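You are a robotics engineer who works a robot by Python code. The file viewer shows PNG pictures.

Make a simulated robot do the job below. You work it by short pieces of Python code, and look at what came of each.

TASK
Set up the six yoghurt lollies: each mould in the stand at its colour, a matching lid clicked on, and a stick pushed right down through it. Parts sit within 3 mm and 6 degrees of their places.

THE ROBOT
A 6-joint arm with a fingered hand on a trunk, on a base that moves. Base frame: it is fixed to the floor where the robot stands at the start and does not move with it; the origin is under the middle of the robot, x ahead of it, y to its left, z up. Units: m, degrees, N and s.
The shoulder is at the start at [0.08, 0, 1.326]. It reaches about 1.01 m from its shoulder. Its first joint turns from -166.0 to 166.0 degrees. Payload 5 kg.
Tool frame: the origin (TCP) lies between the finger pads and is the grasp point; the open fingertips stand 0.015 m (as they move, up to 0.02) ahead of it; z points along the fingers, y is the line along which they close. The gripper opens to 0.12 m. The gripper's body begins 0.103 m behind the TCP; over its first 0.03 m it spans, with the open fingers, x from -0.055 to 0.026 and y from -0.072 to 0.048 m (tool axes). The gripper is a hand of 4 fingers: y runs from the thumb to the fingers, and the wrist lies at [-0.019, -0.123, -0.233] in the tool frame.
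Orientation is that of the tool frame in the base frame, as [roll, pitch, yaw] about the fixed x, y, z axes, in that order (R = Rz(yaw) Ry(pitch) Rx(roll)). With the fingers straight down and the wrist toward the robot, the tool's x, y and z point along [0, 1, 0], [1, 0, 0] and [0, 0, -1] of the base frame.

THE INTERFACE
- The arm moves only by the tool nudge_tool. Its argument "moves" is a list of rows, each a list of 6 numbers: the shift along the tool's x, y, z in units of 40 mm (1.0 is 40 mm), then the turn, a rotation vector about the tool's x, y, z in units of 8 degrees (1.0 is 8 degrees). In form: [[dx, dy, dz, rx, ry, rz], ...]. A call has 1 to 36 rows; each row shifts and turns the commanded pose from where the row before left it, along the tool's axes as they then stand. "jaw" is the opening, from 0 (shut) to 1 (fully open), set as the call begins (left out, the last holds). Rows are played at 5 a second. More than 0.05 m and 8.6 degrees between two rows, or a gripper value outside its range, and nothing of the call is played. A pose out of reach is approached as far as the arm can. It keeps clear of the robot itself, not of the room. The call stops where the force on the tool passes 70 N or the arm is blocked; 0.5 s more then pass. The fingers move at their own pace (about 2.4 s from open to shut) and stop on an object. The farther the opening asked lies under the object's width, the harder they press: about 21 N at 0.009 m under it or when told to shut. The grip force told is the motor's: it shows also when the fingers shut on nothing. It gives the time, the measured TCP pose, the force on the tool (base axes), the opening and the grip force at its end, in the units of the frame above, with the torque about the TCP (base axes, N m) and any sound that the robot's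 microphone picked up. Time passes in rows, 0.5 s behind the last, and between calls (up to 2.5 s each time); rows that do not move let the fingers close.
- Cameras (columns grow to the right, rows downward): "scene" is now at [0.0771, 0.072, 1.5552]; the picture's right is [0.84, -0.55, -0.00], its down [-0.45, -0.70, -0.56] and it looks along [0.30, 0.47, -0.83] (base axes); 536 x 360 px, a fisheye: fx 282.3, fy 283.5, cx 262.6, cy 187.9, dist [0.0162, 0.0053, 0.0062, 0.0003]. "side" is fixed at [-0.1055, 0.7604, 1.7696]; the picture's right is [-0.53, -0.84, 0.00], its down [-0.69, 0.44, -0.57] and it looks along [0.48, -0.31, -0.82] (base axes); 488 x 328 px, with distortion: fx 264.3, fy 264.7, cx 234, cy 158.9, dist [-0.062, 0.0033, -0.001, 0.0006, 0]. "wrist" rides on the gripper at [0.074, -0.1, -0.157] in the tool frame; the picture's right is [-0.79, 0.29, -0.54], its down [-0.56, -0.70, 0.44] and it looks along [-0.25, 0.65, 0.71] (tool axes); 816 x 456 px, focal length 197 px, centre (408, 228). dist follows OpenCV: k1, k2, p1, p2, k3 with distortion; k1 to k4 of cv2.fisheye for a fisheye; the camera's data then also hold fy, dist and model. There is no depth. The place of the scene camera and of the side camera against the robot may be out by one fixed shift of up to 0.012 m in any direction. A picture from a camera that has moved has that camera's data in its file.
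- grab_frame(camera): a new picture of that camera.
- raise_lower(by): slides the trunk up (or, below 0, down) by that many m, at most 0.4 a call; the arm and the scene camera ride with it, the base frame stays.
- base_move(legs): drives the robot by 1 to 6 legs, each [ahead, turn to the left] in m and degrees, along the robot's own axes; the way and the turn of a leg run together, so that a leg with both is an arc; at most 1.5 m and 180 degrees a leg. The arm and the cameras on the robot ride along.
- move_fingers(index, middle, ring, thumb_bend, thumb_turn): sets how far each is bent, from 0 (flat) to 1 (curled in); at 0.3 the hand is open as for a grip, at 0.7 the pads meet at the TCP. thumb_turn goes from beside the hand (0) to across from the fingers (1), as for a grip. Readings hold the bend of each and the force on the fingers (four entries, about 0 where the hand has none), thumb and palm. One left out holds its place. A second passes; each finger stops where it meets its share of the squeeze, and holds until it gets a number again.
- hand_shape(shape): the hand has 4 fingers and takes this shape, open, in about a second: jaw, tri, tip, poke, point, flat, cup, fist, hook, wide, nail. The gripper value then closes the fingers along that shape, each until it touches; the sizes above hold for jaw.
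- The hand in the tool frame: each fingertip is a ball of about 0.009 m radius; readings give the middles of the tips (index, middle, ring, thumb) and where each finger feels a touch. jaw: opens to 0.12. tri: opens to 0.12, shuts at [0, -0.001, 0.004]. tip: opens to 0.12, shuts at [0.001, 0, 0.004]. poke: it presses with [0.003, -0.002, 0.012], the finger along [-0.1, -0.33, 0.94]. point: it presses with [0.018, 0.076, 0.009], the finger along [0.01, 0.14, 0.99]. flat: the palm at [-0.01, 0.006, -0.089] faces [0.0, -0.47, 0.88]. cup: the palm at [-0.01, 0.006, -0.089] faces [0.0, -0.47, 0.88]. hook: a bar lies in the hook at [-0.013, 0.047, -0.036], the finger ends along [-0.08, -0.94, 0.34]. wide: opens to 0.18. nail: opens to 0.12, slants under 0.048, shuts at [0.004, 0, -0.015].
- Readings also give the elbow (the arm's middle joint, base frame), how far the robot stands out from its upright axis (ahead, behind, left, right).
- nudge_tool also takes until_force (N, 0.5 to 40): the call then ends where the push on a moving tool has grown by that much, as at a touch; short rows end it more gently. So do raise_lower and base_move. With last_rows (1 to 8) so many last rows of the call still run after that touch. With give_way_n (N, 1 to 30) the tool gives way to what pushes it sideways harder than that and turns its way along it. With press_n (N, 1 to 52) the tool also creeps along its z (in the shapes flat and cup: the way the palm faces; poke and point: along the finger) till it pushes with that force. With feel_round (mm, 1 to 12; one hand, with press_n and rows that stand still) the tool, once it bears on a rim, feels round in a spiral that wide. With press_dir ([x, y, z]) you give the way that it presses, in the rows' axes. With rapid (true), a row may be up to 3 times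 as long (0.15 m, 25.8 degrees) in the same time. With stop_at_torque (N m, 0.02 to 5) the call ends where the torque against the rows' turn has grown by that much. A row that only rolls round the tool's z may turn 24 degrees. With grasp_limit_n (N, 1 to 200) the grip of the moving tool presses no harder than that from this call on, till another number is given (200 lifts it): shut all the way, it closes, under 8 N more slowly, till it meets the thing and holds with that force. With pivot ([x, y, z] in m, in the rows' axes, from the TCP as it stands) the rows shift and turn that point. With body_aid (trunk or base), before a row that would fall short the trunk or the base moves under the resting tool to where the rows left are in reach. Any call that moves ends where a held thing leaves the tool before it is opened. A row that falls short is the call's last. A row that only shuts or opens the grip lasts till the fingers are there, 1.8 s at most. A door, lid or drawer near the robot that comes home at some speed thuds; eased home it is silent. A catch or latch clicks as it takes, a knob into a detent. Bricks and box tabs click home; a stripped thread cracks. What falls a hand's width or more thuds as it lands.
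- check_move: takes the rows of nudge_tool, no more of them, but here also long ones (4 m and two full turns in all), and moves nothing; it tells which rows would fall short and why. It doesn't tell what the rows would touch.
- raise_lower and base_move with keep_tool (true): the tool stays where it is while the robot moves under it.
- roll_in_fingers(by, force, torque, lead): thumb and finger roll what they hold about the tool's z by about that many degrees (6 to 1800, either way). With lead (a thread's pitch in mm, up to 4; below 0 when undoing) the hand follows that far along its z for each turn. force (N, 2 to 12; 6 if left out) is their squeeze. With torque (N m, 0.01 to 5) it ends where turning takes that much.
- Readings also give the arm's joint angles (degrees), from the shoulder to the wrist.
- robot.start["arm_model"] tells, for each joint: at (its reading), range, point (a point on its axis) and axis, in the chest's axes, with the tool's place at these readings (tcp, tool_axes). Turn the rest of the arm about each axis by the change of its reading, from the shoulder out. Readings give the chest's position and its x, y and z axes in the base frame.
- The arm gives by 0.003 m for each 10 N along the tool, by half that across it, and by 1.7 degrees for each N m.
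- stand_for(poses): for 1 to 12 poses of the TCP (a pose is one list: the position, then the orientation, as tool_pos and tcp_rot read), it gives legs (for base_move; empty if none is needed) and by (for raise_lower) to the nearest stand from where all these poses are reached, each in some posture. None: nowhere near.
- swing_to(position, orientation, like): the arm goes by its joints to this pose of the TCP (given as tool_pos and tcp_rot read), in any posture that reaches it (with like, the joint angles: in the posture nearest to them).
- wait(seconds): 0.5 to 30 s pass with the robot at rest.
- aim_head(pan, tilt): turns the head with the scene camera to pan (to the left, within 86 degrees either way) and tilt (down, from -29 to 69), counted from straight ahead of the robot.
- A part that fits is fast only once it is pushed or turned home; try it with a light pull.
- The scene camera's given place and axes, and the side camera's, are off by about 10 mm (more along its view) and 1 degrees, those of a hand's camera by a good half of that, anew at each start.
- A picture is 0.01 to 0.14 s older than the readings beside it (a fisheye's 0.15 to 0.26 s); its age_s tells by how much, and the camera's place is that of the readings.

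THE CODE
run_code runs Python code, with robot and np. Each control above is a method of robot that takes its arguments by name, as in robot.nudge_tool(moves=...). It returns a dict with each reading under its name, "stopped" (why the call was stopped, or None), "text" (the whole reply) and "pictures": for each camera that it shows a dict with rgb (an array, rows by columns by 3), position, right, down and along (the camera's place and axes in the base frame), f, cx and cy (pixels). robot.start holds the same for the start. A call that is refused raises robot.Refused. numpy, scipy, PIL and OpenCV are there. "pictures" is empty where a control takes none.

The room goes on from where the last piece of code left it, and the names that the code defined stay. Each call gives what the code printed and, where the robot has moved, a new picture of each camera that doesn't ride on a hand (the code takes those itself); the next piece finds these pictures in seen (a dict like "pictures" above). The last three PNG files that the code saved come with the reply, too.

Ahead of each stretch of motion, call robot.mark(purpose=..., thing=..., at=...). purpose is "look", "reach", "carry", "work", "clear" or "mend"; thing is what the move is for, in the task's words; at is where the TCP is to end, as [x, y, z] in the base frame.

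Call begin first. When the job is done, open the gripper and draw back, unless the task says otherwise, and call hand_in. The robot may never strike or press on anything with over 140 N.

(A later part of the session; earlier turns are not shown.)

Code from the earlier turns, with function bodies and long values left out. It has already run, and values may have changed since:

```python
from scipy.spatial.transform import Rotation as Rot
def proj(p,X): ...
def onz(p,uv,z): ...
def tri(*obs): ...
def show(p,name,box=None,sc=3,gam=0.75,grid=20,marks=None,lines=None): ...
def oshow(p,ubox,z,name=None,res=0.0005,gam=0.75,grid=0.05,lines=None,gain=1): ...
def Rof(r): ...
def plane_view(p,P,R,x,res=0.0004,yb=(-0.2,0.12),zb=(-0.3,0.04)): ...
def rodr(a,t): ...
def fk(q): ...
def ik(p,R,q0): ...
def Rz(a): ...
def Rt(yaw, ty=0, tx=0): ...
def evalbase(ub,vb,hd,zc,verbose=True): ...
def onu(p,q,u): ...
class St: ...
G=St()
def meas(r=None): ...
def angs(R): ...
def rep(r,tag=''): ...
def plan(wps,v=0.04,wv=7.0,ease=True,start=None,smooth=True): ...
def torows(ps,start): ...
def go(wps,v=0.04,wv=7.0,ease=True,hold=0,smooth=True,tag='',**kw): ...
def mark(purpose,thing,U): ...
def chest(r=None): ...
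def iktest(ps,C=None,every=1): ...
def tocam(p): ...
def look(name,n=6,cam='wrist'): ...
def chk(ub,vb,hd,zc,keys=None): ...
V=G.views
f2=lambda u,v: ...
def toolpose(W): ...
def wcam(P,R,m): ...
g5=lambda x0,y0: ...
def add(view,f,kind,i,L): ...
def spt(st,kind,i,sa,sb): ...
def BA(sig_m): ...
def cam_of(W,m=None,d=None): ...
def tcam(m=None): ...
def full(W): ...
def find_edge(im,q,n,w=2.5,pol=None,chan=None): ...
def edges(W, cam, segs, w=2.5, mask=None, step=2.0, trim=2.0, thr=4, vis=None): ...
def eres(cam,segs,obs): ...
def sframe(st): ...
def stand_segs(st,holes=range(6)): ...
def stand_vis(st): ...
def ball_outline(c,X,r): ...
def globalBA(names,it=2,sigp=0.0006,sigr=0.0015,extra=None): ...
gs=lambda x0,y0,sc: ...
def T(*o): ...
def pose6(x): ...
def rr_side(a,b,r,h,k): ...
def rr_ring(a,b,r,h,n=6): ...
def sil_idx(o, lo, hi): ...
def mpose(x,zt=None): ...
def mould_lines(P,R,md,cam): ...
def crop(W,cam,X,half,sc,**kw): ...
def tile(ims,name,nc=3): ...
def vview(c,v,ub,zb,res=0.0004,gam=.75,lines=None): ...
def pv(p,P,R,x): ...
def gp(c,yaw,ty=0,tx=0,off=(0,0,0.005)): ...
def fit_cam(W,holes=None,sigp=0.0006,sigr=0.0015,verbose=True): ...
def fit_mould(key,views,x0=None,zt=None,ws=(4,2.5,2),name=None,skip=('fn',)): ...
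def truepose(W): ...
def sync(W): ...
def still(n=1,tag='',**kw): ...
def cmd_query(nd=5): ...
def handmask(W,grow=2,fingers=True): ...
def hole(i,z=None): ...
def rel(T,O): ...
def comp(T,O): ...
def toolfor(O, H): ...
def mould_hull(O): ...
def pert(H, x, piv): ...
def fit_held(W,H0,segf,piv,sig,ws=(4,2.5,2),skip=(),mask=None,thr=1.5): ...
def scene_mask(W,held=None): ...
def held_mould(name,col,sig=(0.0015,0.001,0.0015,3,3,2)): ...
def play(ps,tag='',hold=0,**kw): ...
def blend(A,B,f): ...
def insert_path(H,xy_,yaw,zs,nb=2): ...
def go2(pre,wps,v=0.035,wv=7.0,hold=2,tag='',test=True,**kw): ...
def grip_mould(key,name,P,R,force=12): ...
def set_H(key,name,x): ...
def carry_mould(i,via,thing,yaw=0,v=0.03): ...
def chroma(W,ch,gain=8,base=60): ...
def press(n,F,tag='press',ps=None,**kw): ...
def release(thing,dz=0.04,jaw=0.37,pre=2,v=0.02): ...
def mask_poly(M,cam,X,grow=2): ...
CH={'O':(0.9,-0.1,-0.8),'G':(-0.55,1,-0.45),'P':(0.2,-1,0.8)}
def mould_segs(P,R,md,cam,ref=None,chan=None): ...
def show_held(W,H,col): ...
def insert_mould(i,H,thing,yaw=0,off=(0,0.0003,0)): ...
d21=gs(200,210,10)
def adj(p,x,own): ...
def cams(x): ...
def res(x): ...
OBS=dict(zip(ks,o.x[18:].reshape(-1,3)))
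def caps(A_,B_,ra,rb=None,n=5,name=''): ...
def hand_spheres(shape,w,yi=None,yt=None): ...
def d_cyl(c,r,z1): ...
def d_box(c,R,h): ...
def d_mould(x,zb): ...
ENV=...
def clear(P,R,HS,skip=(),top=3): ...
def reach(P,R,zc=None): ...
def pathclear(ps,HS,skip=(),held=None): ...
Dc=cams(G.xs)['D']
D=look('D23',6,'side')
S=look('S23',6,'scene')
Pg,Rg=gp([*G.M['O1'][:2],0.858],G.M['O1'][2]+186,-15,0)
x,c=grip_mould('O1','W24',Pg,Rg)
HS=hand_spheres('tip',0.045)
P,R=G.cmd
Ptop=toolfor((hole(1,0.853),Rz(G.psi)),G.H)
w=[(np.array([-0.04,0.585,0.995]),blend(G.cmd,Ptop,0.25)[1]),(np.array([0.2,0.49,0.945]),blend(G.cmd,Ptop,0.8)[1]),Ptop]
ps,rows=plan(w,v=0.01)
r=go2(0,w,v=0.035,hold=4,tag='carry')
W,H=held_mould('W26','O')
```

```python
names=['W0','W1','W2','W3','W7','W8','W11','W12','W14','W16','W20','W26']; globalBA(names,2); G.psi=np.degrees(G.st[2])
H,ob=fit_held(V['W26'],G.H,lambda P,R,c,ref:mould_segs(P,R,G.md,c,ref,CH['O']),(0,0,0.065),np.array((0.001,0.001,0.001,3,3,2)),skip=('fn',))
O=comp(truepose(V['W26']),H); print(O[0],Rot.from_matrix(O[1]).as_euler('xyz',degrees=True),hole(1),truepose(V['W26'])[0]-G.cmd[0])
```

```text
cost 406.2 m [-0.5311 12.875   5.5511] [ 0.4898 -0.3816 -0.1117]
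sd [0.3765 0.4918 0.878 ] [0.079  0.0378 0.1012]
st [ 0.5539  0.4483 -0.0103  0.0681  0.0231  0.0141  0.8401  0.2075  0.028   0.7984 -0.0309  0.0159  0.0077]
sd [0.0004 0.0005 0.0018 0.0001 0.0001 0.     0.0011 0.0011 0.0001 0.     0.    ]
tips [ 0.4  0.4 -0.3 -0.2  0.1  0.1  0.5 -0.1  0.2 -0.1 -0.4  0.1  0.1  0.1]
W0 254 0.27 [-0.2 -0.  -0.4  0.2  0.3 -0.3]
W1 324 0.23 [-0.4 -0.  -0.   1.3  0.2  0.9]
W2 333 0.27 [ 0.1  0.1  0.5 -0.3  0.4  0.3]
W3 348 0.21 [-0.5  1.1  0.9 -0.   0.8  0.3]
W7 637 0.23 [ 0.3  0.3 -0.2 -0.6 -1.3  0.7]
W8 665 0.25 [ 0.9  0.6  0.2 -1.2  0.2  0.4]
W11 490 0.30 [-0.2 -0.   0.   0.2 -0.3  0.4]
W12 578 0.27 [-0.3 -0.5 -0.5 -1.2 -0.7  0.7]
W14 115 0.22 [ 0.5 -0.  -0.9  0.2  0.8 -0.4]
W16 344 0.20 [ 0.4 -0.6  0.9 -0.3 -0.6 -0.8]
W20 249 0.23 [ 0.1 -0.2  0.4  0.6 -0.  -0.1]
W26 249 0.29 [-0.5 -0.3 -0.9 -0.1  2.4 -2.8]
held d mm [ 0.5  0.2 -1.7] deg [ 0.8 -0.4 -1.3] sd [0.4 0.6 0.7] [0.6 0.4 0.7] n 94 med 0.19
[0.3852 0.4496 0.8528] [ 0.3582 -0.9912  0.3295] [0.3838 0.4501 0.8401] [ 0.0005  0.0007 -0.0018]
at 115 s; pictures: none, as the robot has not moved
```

```python
H=blend(G.H,H,0.6)
b=insert_mould(1,H,'orange mould',off=(-0.0003,0,0))
W=look('W27'); scene_mask(W,mould_hull(H)); fit_cam(W); c=cam_of(W); print(truepose(W)[0],truepose(V['W24'])[0])
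tile([crop(W,c,hole(1,.86),(90,60),8,lines=mould_lines(hole(1,G.zs),Rz(G.psi),G.md,c))],'b.png')
ENV['m1']=d_mould([*hole(1)[:2],G.psi],G.zs)
HS=hand_spheres('tip',0.041); res_=[]
for dy in(0,5,10,15):
    for ty in(10,15,20,25):
      for tx in(0,-4,-8):
        P,R=gp([*G.M['G1'][:2],0.858],G.M['G1'][2]+90+dy,ty,tx); cl_=clear(P,R,HS,('G1',),4); res_.append((cl_[0][0]-0.2*abs(dy)-0.3*abs(tx),dy,ty,tx,[(float(a),b,c) for a,b,c in cl_]))
for a in sorted(res_,reverse=True)[:8]:
    Pq,Rq=gp([*hole(2)[:2],0.866],G.psi+90+a[1],a[2],a[3])
    print(a[1:], reach(*gp([*G.M['G1'][:2],0.859],G.M['G1'][2]+90+a[1],a[2],a[3]))[1],reach(Pq,Rq),[(float(a),b,c) for a,b,c in clear(Pq,Rq,HS)])
```

```text
insert t 118.0 P [0.381  0.4487 0.8727] ang [-175.   -14.7   -0.2] F [-0.1 -0.  -1. ] T [-0.01 -0.01  0.02] w 0.0423 gf 11.8 q [-14.8, -0.7, 0.0, 100.4, 40.3, -103.6, -114.6] zc 1.4918 stop None
    touch [[0.0012, 0.023, 0.0036], None, None, [-0.0002, -0.024, 0.0033]]
    joints allow a turn about the tool's z of [50.0, -20.0]
    rows 12 meas-cmd mm [-1.5 -0.6  0.1] deg [ 0.04 -0.2   0.  ] cmd-last [0. 0. 0.]
bottom by meas [0.3822 0.4495 0.8026] seat [0.3838 0.4501 0.8007]
press t 118.9 P [0.3827 0.4482 0.8722] ang [-175.1  -14.8   -0.2] F [ 0.1 -0.2  2. ] T [0.01 0.05 0.  ] w 0.0424 gf 12.0 q [-14.8, -0.7, 0.0, 100.1, 40.3, -103.3, -114.8] zc 1.4918 stop None
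    mean force [0.23, 0.06, 0.78]
    touch [[0.0016, 0.0232, 0.0038], None, None, [-0.0009, -0.0242, 0.0025]]
    joints allow a turn about the tool's z of [50.0, -30.0]
    rows 3 meas-cmd mm [-0.  -0.5  2.4] deg [ 0.13 -0.14 -0.11] cmd-last [ 0.3 -0.6 -2.8]
     [[0.0003, 0.0289, 0.005], [-0.0113, -0.003, -0.0693], [-0.0325, -0.0052, -0.0773], [0.0006, -0.0315, 0.0031]] [[0.0016, 0.0232, 0.0038], None, None, [-0.0009, -0.0242, 0.0025]] [10.3, 0.1, 0.1, 0.0, 10.8, 0.0]
bottom by meas [0.384  0.4491 0.8021]
cam fit n 235 rms 0.27 d [ 0.5 -0.  -0.5 -1.1  0.1 -2.5]
[0.382  0.4488 0.8713] [-0.1762  0.6038  0.8637]
(10, 15, -4, [(15.1, 'T3', 'index'), (15.2, 'T2', 'index'), (15.4, 'jar', 'ring'), (21.3, 'rod1', 'camera')]) 0.0001 (array([ -1.,  -9., 105.,  39., -77., -43.]), np.float64(0.0)) [(10.8, 'm3', 'ring'), (15.3, 'standtop', 'thumb'), (32.1, 'm1', 'index')]
(10, 10, -8, [(15.8, 'rod1', 'camera'), (16.1, 'T2', 'index'), (19.8, 'jar', 'ring'), (20.0, 'T3', 'index')]) 0.0 (array([ -1., -13., 108.,  39., -70., -47.]), np.float64(0.0)) [(13.2, 'standtop', 'thumb'), (15.0, 'm3', 'ring'), (32.3, 'm1', 'index')]
(10, 15, -8, [(15.2, 'jar', 'ring'), (16.9, 'T3', 'index'), (18.4, 'T2', 'index'), (25.5, 'rod1', 'camera')]) 0.0 (array([  1., -11., 105.,  43., -74., -47.]), np.float64(0.0)) [(11.0, 'm3', 'ring'), (13.3, 'standtop', 'thumb'), (32.6, 'm1', 'index')]
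(5, 15, -8, [(14.1, 'jar', 'ring'), (15.1, 'T3', 'index'), (15.9, 'rod1', 'camera'), (21.3, 'T2', 'index')]) 0.0 (array([  0., -13., 107.,  41., -70., -42.]), np.float64(0.0)) [(9.7, 'm3', 'ring'), (13.3, 'standtop', 'thumb'), (35.1, 'm1', 'index')]
(15, 15, -8, [(16.0, 'T2', 'index'), (16.5, 'jar', 'ring'), (19.2, 'T3', 'index'), (22.7, 'rod2', 'camera')]) 0.0 (array([  2.,  -9., 103.,  44., -78., -51.]), np.float64(0.0)) [(11.6, 'm3', 'ring'), (13.3, 'standtop', 'thumb'), (30.1, 'm1', 'index')]
(10, 15, 0, [(12.2, 'T2', 'index'), (13.8, 'T3', 'middle'), (15.7, 'jar', 'ring'), (19.1, 'rod1', 'camera')]) 0.0 (array([ -3.,  -7., 105.,  35., -80., -40.]), np.float64(0.0)) [(10.8, 'm3', 'ring'), (16.6, 'standtop', 'index'), (31.6, 'm1', 'index')]
(5, 15, -4, [(11.9, 'rod1', 'camera'), (12.8, 'T3', 'index'), (14.2, 'jar', 'ring'), (18.3, 'T2', 'index')]) 0.0 (array([ -2., -11., 107.,  37., -73., -39.]), np.float64(0.0)) [(10.2, 'm3', 'ring'), (15.3, 'standtop', 'thumb'), (34.6, 'm1', 'index')]
(5, 15, 0, [(10.6, 'rod1', 'camera'), (11.0, 'T3', 'index'), (14.1, 'jar', 'ring'), (15.6, 'T2', 'index')]) 0.0 (array([ -3.,  -9., 107.,  34., -77., -36.]), np.float64(0.0)) [(9.8, 'm3', 'ring'), (16.6, 'standtop', 'index'), (34.2, 'm1', 'index')]
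at 119 s; pictures: scene, side, b.png
```

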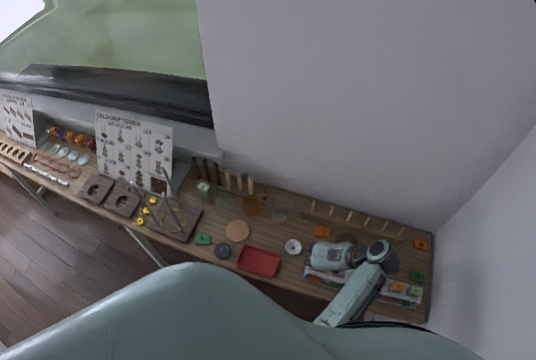

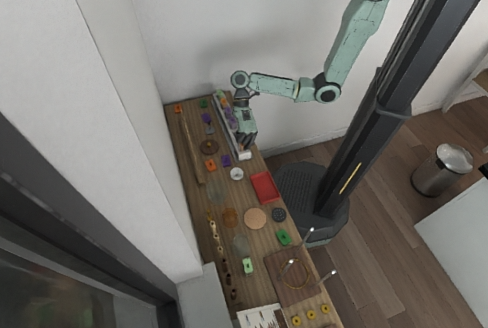

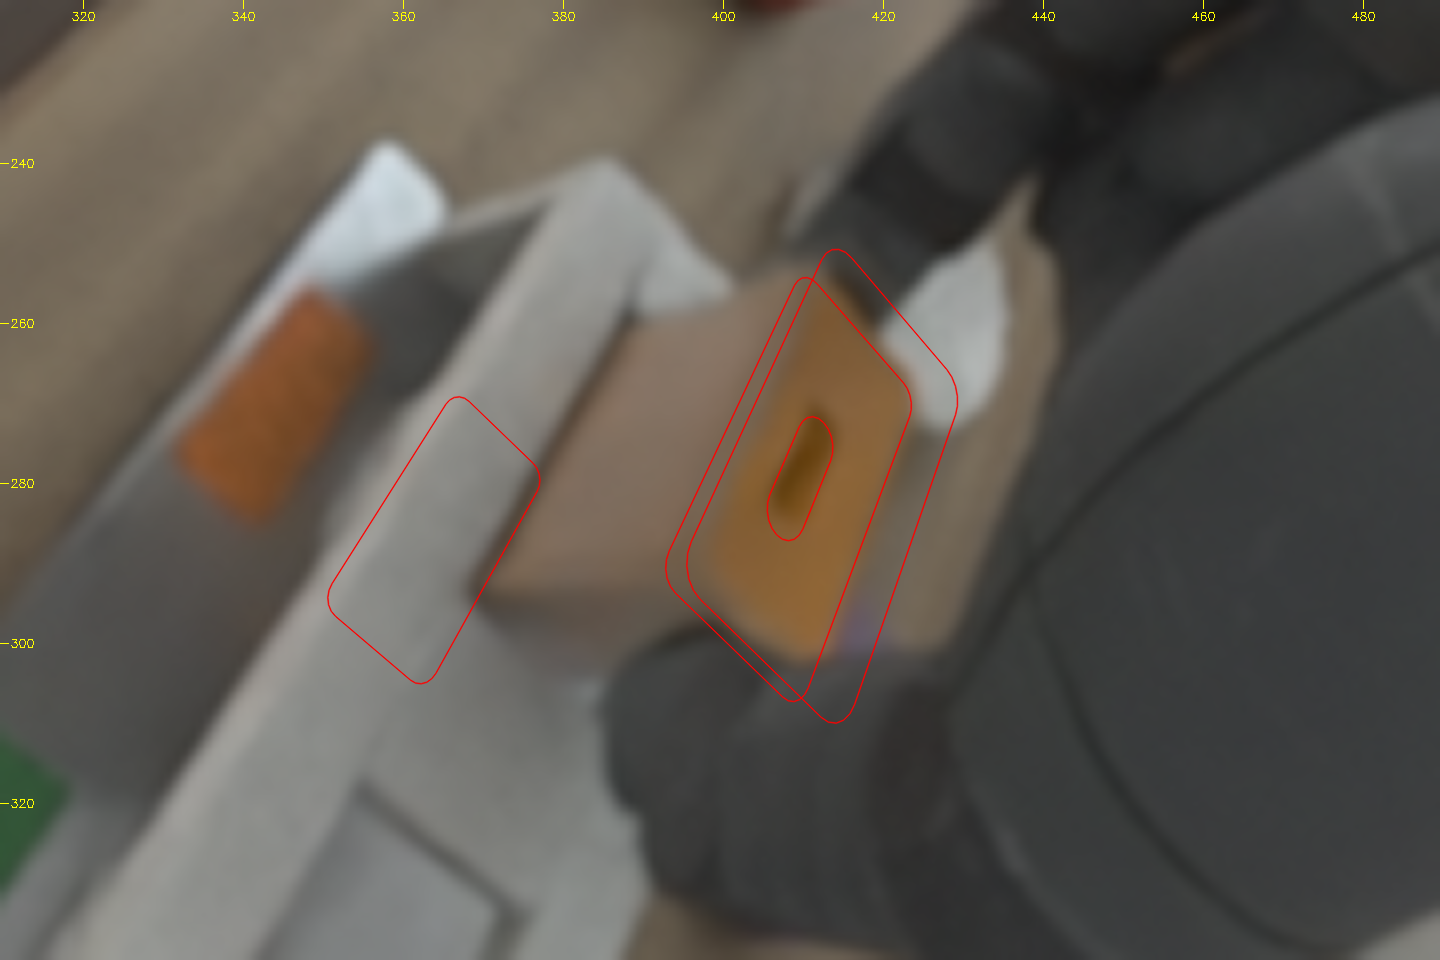

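```python
r=release('orange mould',0.04,jaw=0.5)
Pg,Rg=gp([*G.M['G1'][:2],0.858],G.M['G1'][2]+100,15,-4)
mark('reach','green mould',Pg)
HS=hand_spheres('tip',0.043)
w=[(np.array([0.2,0.51,0.925]),Rt(140,0,-2)),(np.array([0.0,0.585,0.925]),Rt(100,13,-4)),(Pg+[0.02,-0.003,0.045],Rg),(Pg+[0,0,0.03],Rg)]
ps,rows=plan(w,v=0.005,wv=2); pc=pathclear(ps,HS); print(pc); iktest(ps,every=20)
assert pc[0][0]>8
r=go2(0,w,v=0.035,hold=3,jaw=0.36,tag='preG1')
W=look('W28'); x=fit_mould('G1',['W28'],ws=(3,2,2),name='a.png'); print(r['finger forces'],truepose(W)[0]-G.cmd[0]); show(W,'w.png',sc=2,grid=50)
```

```text
release t 121.7 P [0.3825 0.4486 0.9103] ang [-175.1  -14.8   -0.1] F [-0.   0.5  0.6] T [ 0.01 -0.02  0.02] w 0.0593 gf 0.0 q [-14.7, -0.1, 0.0, 106.0, 41.5, -108.3, -110.5] zc 1.4918 stop None
    joints allow a turn about the tool's z of [50.0, -10.0]
    rows 7 meas-cmd mm [-0.2 -0.1  0.5] deg [ 0.14 -0.24 -0.13] cmd-last [0. 0. 0.]
[(14.5, 'T3', 'index', 99), (14.6, 'G1', 'thumb', 105), (15.8, 'T2', 'index', 105), (19.9, 'm1', 'thumb', 0), (21.3, 'rod1', 'camera', 105)]
0 [0.381 0.449 0.91 ] [ -15.   -0.  106.   42. -108. -110.] 0.0000 elbow [0.38 0.11 1.08]
20 [0.289 0.479 0.92 ] [-30.  -2. 110.  38. -92. -76.] 0.0001 elbow [0.36 0.1  1.08]
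40 [0.195 0.512 0.925] [-46.  -0. 109.  25. -78. -39.] 0.0001 elbow [0.36 0.11 1.08]
60 [0.103 0.548 0.925] [-60.   4. 102.  11. -66.  -7.] 0.0001 elbow [0.34 0.14 1.09]
80 [0.01  0.582 0.925] [-72.  12.  91.  -6. -61.  27.] 0.0001 elbow [0.29 0.18 1.1 ]
100 [-0.084  0.604  0.906] [-80.  23.  71. -18. -54.  49.] 0.0001 elbow [0.23 0.22 1.13]
105 [-0.1    0.607  0.893] [-81.  25.  66. -20. -51.  52.] 0.0000 elbow [0.22 0.23 1.14]
preG1 t 125.9 P [-0.0995  0.6065  0.8943] ang [94.1 14.6 -4. ] F [-0.3  0.9  0. ] T [-0.01 -0.02 -0.01] w 0.0443 gf 0.1 q [-81.2, 25.2, 0.0, 65.8, -19.6, -51.9, 51.4] zc 1.4918 stop None
    mean force [0.03, 0.38, 0.14]
    joints allow a turn about the tool's z of [60.0, -90.0]
    rows 21 meas-cmd mm [-0.  -0.1  1.5] deg [ 0.03 -0.4   0.16] cmd-last [0. 0. 0.]
G1 [-0.1003  0.6071 -6.99  ] n 36 med 0.12 px
[0.0, 0.1, 0.0, 0.0, 0.1, 0.1] [-0.0006  0.0008  0.0014]
at 126 s; pictures: scene, side, a.png, w.png
```

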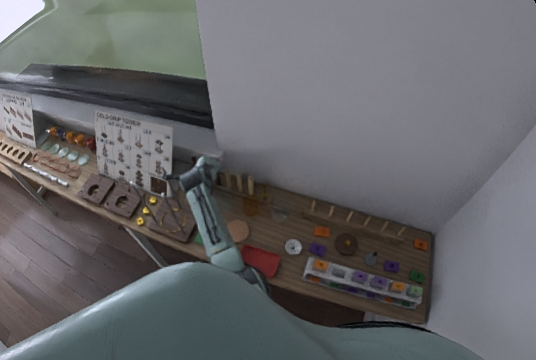

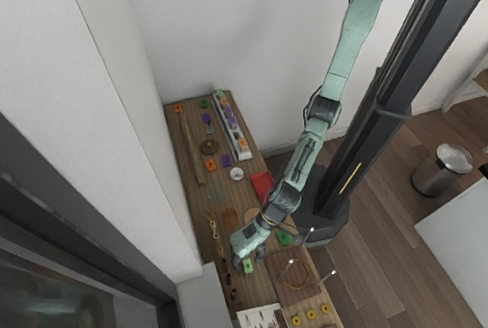

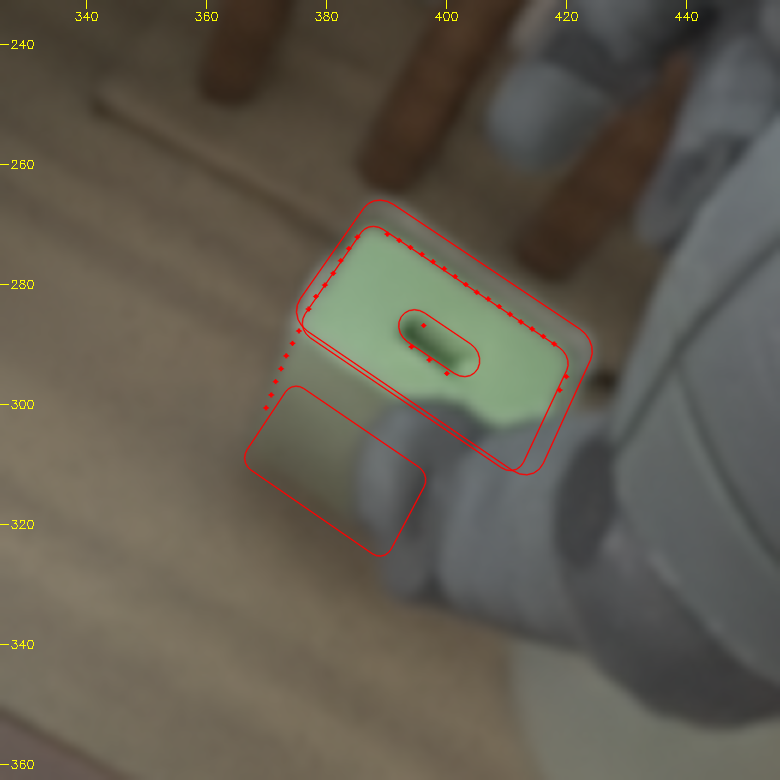

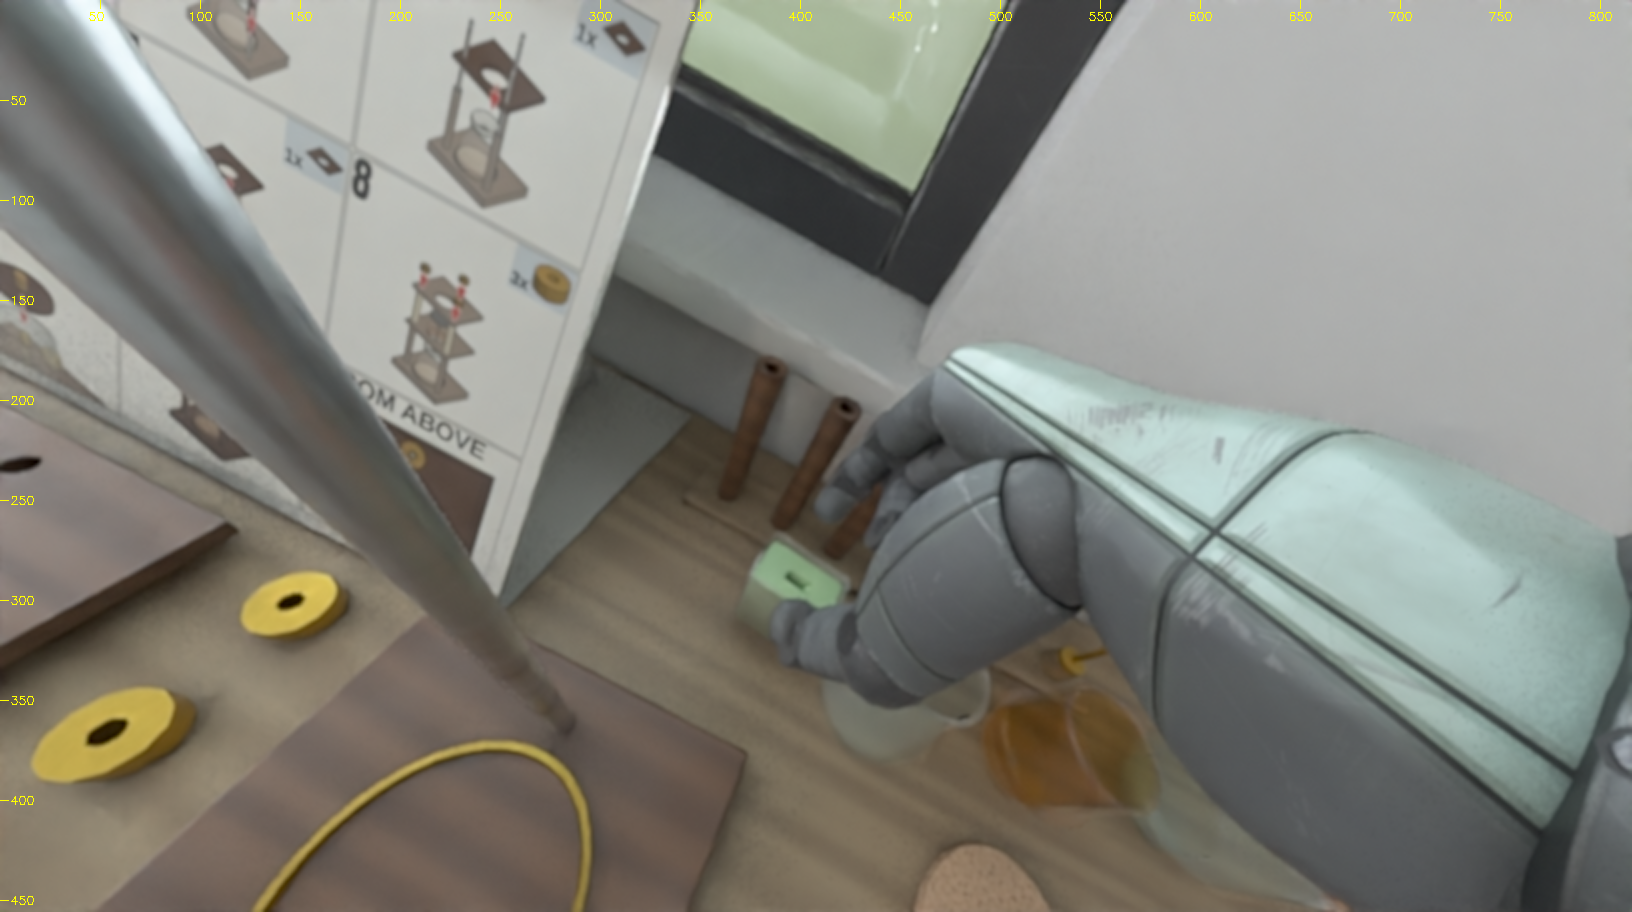

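```python
G.M['G1']=np.array([-0.1004,0.607,-6.7])
Pg,Rg=gp([*G.M['G1'][:2],0.858],G.M['G1'][2]+99,15,-4)
print(clear(Pg,Rg,HS,(),5))
ps,rows=plan([(Pg,Rg)],v=0.005,ease=False)
r=play(ps,'downG1',until_force=3,hold=1)
x,c=grip_mould('G1','W29',Pg,Rg)
assert r['stopped'] is None and abs(c[0])<0.003 and abs(c[1])<0.003
r=still(2,'close',jaw=0.0,grasp_limit_n=12)
set_H('G1','W29',x); del ENV['G1']
assert r['grip_width']>0.02
Ptop=toolfor((hole(2,0.853),Rz(G.psi)),G.H); P,R=G.cmd
w=[(P+[0.002,0,0.05],R),(P+[0.03,-0.008,0.098],R),(np.array([0.15,0.52,0.963]),blend(G.cmd,Ptop,0.4)[1]),(Ptop[0]+[-0.03,0.005,0.042],Ptop[1]),(Ptop[0]+[0,0,0.025],Ptop[1]),Ptop]
ps,rows=plan(w,v=0.005); pc=pathclear(ps,hand_spheres('tip',0.026)); print(pc)
MS=(np.array([[a,b,0.002] for a in(-.017,0,.017) for b in(-.009,.009)])@G.H[1].T+G.H[0],np.full(6,0.004),['mould']*6); pm=pathclear(ps,MS); print(pm)
assert pc[0][0]>8 and pm[0][0]>5
mark('carry','green mould',toolfor((hole(2,G.zs),Rz(G.psi)),G.H)[0])
r=go2(0,w,v=0.035,hold=4,tag='carry'); print(r['fingertips'],r.get('touch'))
W,H=held_mould('W30','G'); print(hole(2))
show_held(W,G.H,'G')
```

```text
[(np.float64(6.5), 'G1', 'thumb'), (np.float64(13.6), 'T3', 'index'), (np.float64(14.8), 'jar', 'ring'), (np.float64(16.0), 'T2', 'index'), (np.float64(18.6), 'rod1', 'camera')]
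downG1 t 127.7 P [-0.099   0.6059  0.8623] ang [92.7 14.7 -4.3] F [ 0.5  0.1 -1.2] T [ 0.02 -0.01 -0.03] w 0.0443 gf 0.0 q [-81.7, 25.8, 0.0, 59.2, -23.3, -46.8, 56.8] zc 1.4918 stop None
    joints allow a turn about the tool's z of [50.0, -90.0]
    rows 8 meas-cmd mm [ 0.1 -0.8 -0.5] deg [ 0.3  -0.29  0.32] cmd-last [0. 0. 0.]
G1 [-0.0995  0.6072 -6.5325] n 51 med 0.16 px
mould centre in tool [-0.8  0.1  5.4] true-cmd [ 0.2  0.  -0.4] ff [0.1, 0.0, 0.1, 0.0, 0.1, 0.0]
close t 129.8 P [-0.099   0.6057  0.8624] ang [92.7 14.7 -4.3] F [ 0.8  0.2 -0.3] T [ 0.01 -0.01  0.  ] w 0.0256 gf 12.5 q [-81.7, 25.8, 0.0, 59.3, -23.3, -46.8, 56.8] zc 1.4918 stop None
    mean force [0.02, 0.16, 0.05]
    touch [[0.0017, 0.0122, 0.0042], None, None, [-0.0014, -0.0154, 0.0032]]
    joints allow a turn about the tool's z of [50.0, -90.0]
    tips [[0.0024, 0.0192, 0.0036], [-0.0108, -0.0055, -0.0655], [-0.033, -0.0066, -0.0752], [0.0002, -0.0233, 0.0032]] ff [9.7, 0.1, 0.0, 0.1, 9.9, 0.0]
[(16.4, 'jar', 'ring', 0), (16.6, 'T3', 'index', 3), (18.6, 'rod1', 'camera', 0), (19.2, 'T2', 'index', 0), (35.5, 'L0', 'ring', 5)]
[(10.3, 'standtop', 'mould', 137), (15.3, 'm1', 'mould', 126), (16.3, 'amber', 'mould', 46), (19.7, 'jar', 'mould', 17), (22.8, 'm3', 'mould', 132)]
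carry t 135.3 P [0.4516 0.4507 0.9222] ang [98.7 14.6 -4.2] F [-0.2  0.6 -0.8] T [0.01 0.02 0.  ] w 0.0246 gf 12.1 q [-1.3, -9.3, 0.0, 114.3, 37.4, -82.7, -37.2] zc 1.4918 stop None
    mean force [0.24, 0.28, -1.16]
    touch [[0.0012, 0.013, 0.0032], None, None, [0.0001, -0.015, 0.0024]]
    joints allow a turn about the tool's z of [110.0, -60.0]
    rows 26 meas-cmd mm [-0.7  0.1 -0.6] deg [-0.03 -0.16  0.04] cmd-last [0. 0. 0.]
[[0.0009, 0.0194, 0.0036], [-0.0105, -0.0031, -0.0698], [-0.0334, -0.0048, -0.0767], [0.0013, -0.0235, 0.0038]] [[0.0012, 0.013, 0.0032], None, None, [0.0001, -0.015, 0.0024]]
held d mm [ 1.2  0.1 -1.6] deg [-3.1  2.5 -4.8] sd [0.5 0.6 0.9] [0.4 0.6 0.7] n 66 med 0.14
cam fit n 173 rms 0.24 d [-0.3 -0.3 -0.5 -0.8  1.1 -1.5]
mould bottom [0.4472 0.4538 0.8545] top [0.4507 0.4493 0.9243] rpy [3.875  2.6131 3.4435] true-cmd [-0.6  0.3 -0.5]
[0.4518 0.4494 0.8401]
at 135 s; pictures: scene, side, a.png, b.png
```

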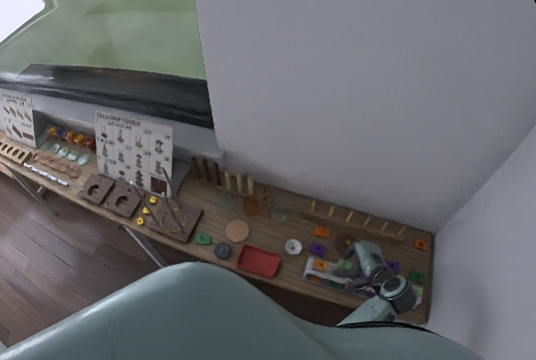

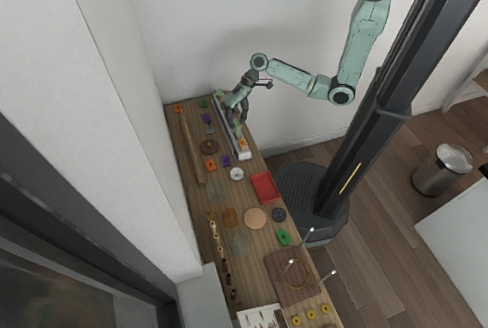

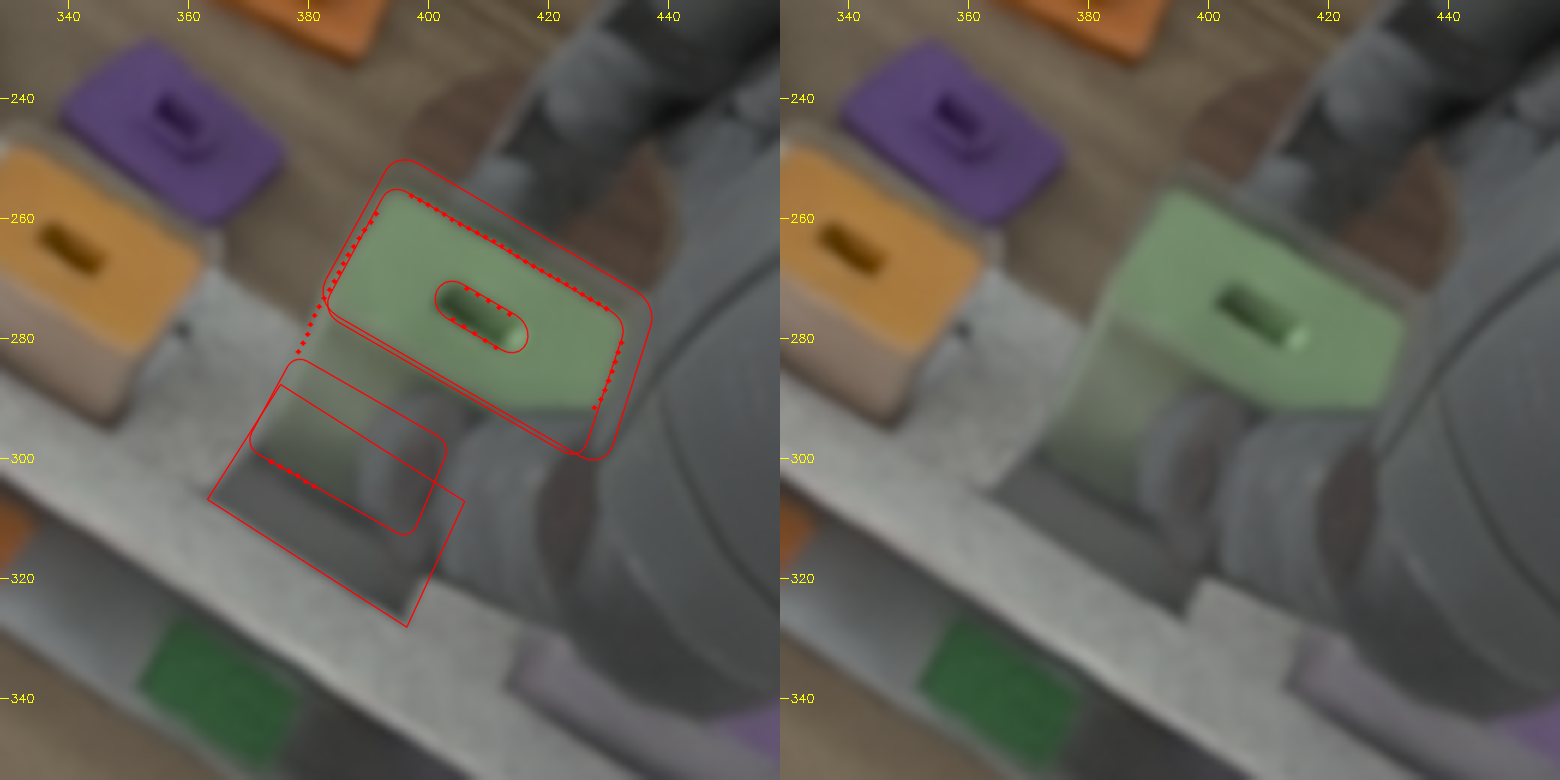

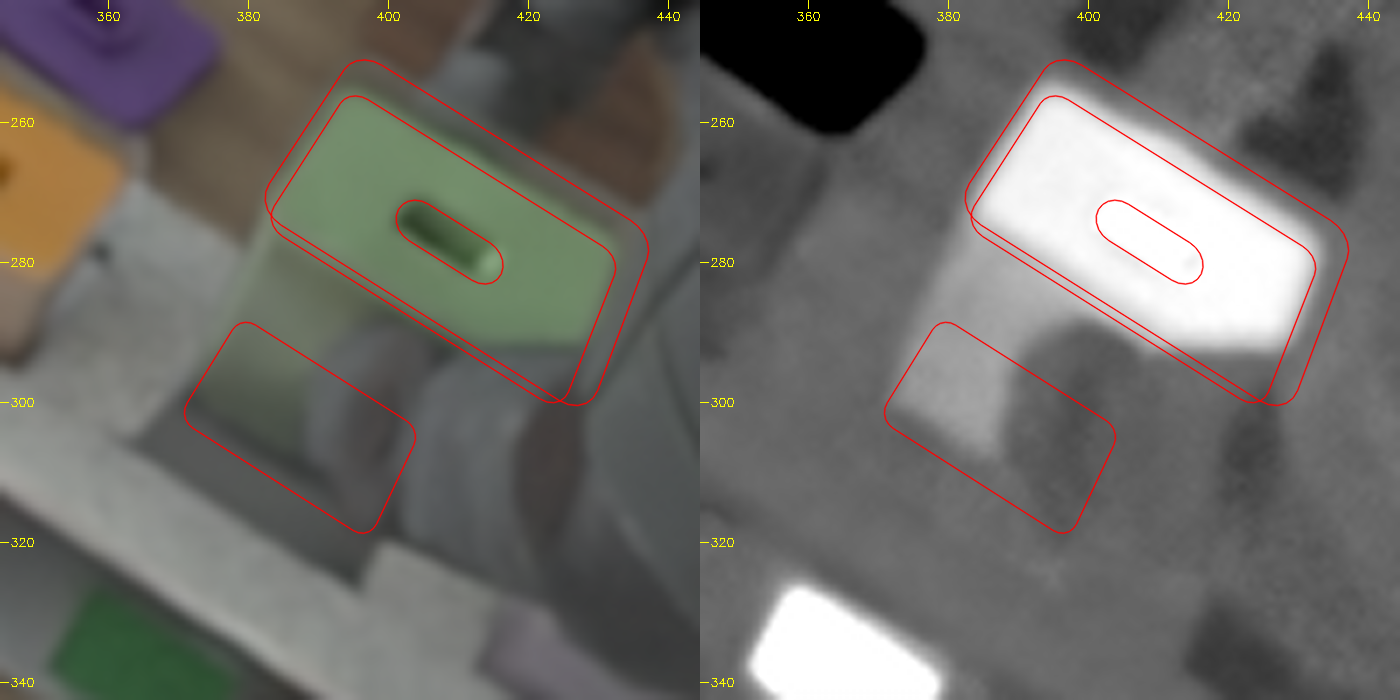

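```python
H=pert(G.H,np.array([0.0005,0,-0.0005,-1.3,1.2,-4.0]),(0,0,0.065))
b=insert_mould(2,H,'green mould',off=(0,0,0))
W=look('W31'); scene_mask(W,mould_hull(H)); fit_cam(W); c=cam_of(W); print(truepose(W)[0],truepose(V['W29'])[0])
tile([crop(W,c,hole(2,.86),(110,70),7,lines=mould_lines(hole(2,G.zs),Rz(G.psi),G.md,c)+mould_lines(hole(1,G.zs),Rz(G.psi),G.md,c))],'b.png')
ENV['m2']=d_mould([*hole(2)[:2],G.psi],G.zs)
tile([show(V['W4'],None,(0,130,150,215),sc=8,grid=10),show(V['W22'],None,(215,150,305,220),sc=10,grid=10)],'a.png',1)
tile([show(V['W11'],None,(85,55,235,130),sc=8,grid=10),show(V['W9'],None,(230,305,410,400),sc=7,grid=10)],'w.png',1)
```

```text
insert t 138.2 P [0.452  0.4509 0.8725] ang [94.6 13.6 -2. ] F [ 0.5  0.8 -0.6] T [ 0.04 -0.    0.02] w 0.0253 gf 12.0 q [-3.3, -10.6, 0.0, 108.1, 34.1, -74.3, -37.1] zc 1.4918 stop None
    touch [[0.0019, 0.0134, 0.0034], None, None, [-0.0015, -0.014, 0.0038]]
    joints allow a turn about the tool's z of [120.0, -80.0]
    rows 12 meas-cmd mm [-0.6  0.1  0.9] deg [ 0.09 -0.16  0.1 ] cmd-last [0. 0. 0.]
bottom by meas [0.4514 0.4496 0.8033] seat [0.4518 0.4494 0.8007]
press t 139.0 P [0.4534 0.4507 0.8718] ang [94.6 13.6 -2.3] F [-0.1 -0.2  3. ] T [-0.01  0.02 -0.01] w 0.0256 gf 12.0 q [-3.3, -10.5, 0.0, 107.7, 34.2, -73.9, -37.3] zc 1.4919 stop None
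    mean force [0.33, -0.22, 0.31]
    touch [[0.0024, 0.0136, 0.0044], None, None, [-0.0013, -0.0144, 0.0027]]
    joints allow a turn about the tool's z of [120.0, -80.0]
    rows 3 meas-cmd mm [0.4 0.9 3.6] deg [ 0.43 -0.03  0.06] cmd-last [ 0.3 -0.9 -3.5]
     [[0.0011, 0.0202, 0.0052], [-0.0105, -0.0031, -0.0698], [-0.0334, -0.0048, -0.0767], [-0.0001, -0.0212, 0.0028]] [[0.0024, 0.0136, 0.0044], None, None, [-0.0013, -0.0144, 0.0027]] [9.9, 0.0, 0.0, 0.0, 10.4, 0.0]
bottom by meas [0.4528 0.4498 0.8026]
cam fit n 193 rms 0.24 d [ 0.1 -0.7 -0.9 -0.3 -1.5  0.8]
[0.4531 0.4508 0.8702] [-0.0989  0.6067  0.8624]
at 139 s; pictures: scene, side, b.png, a.png, w.png
```

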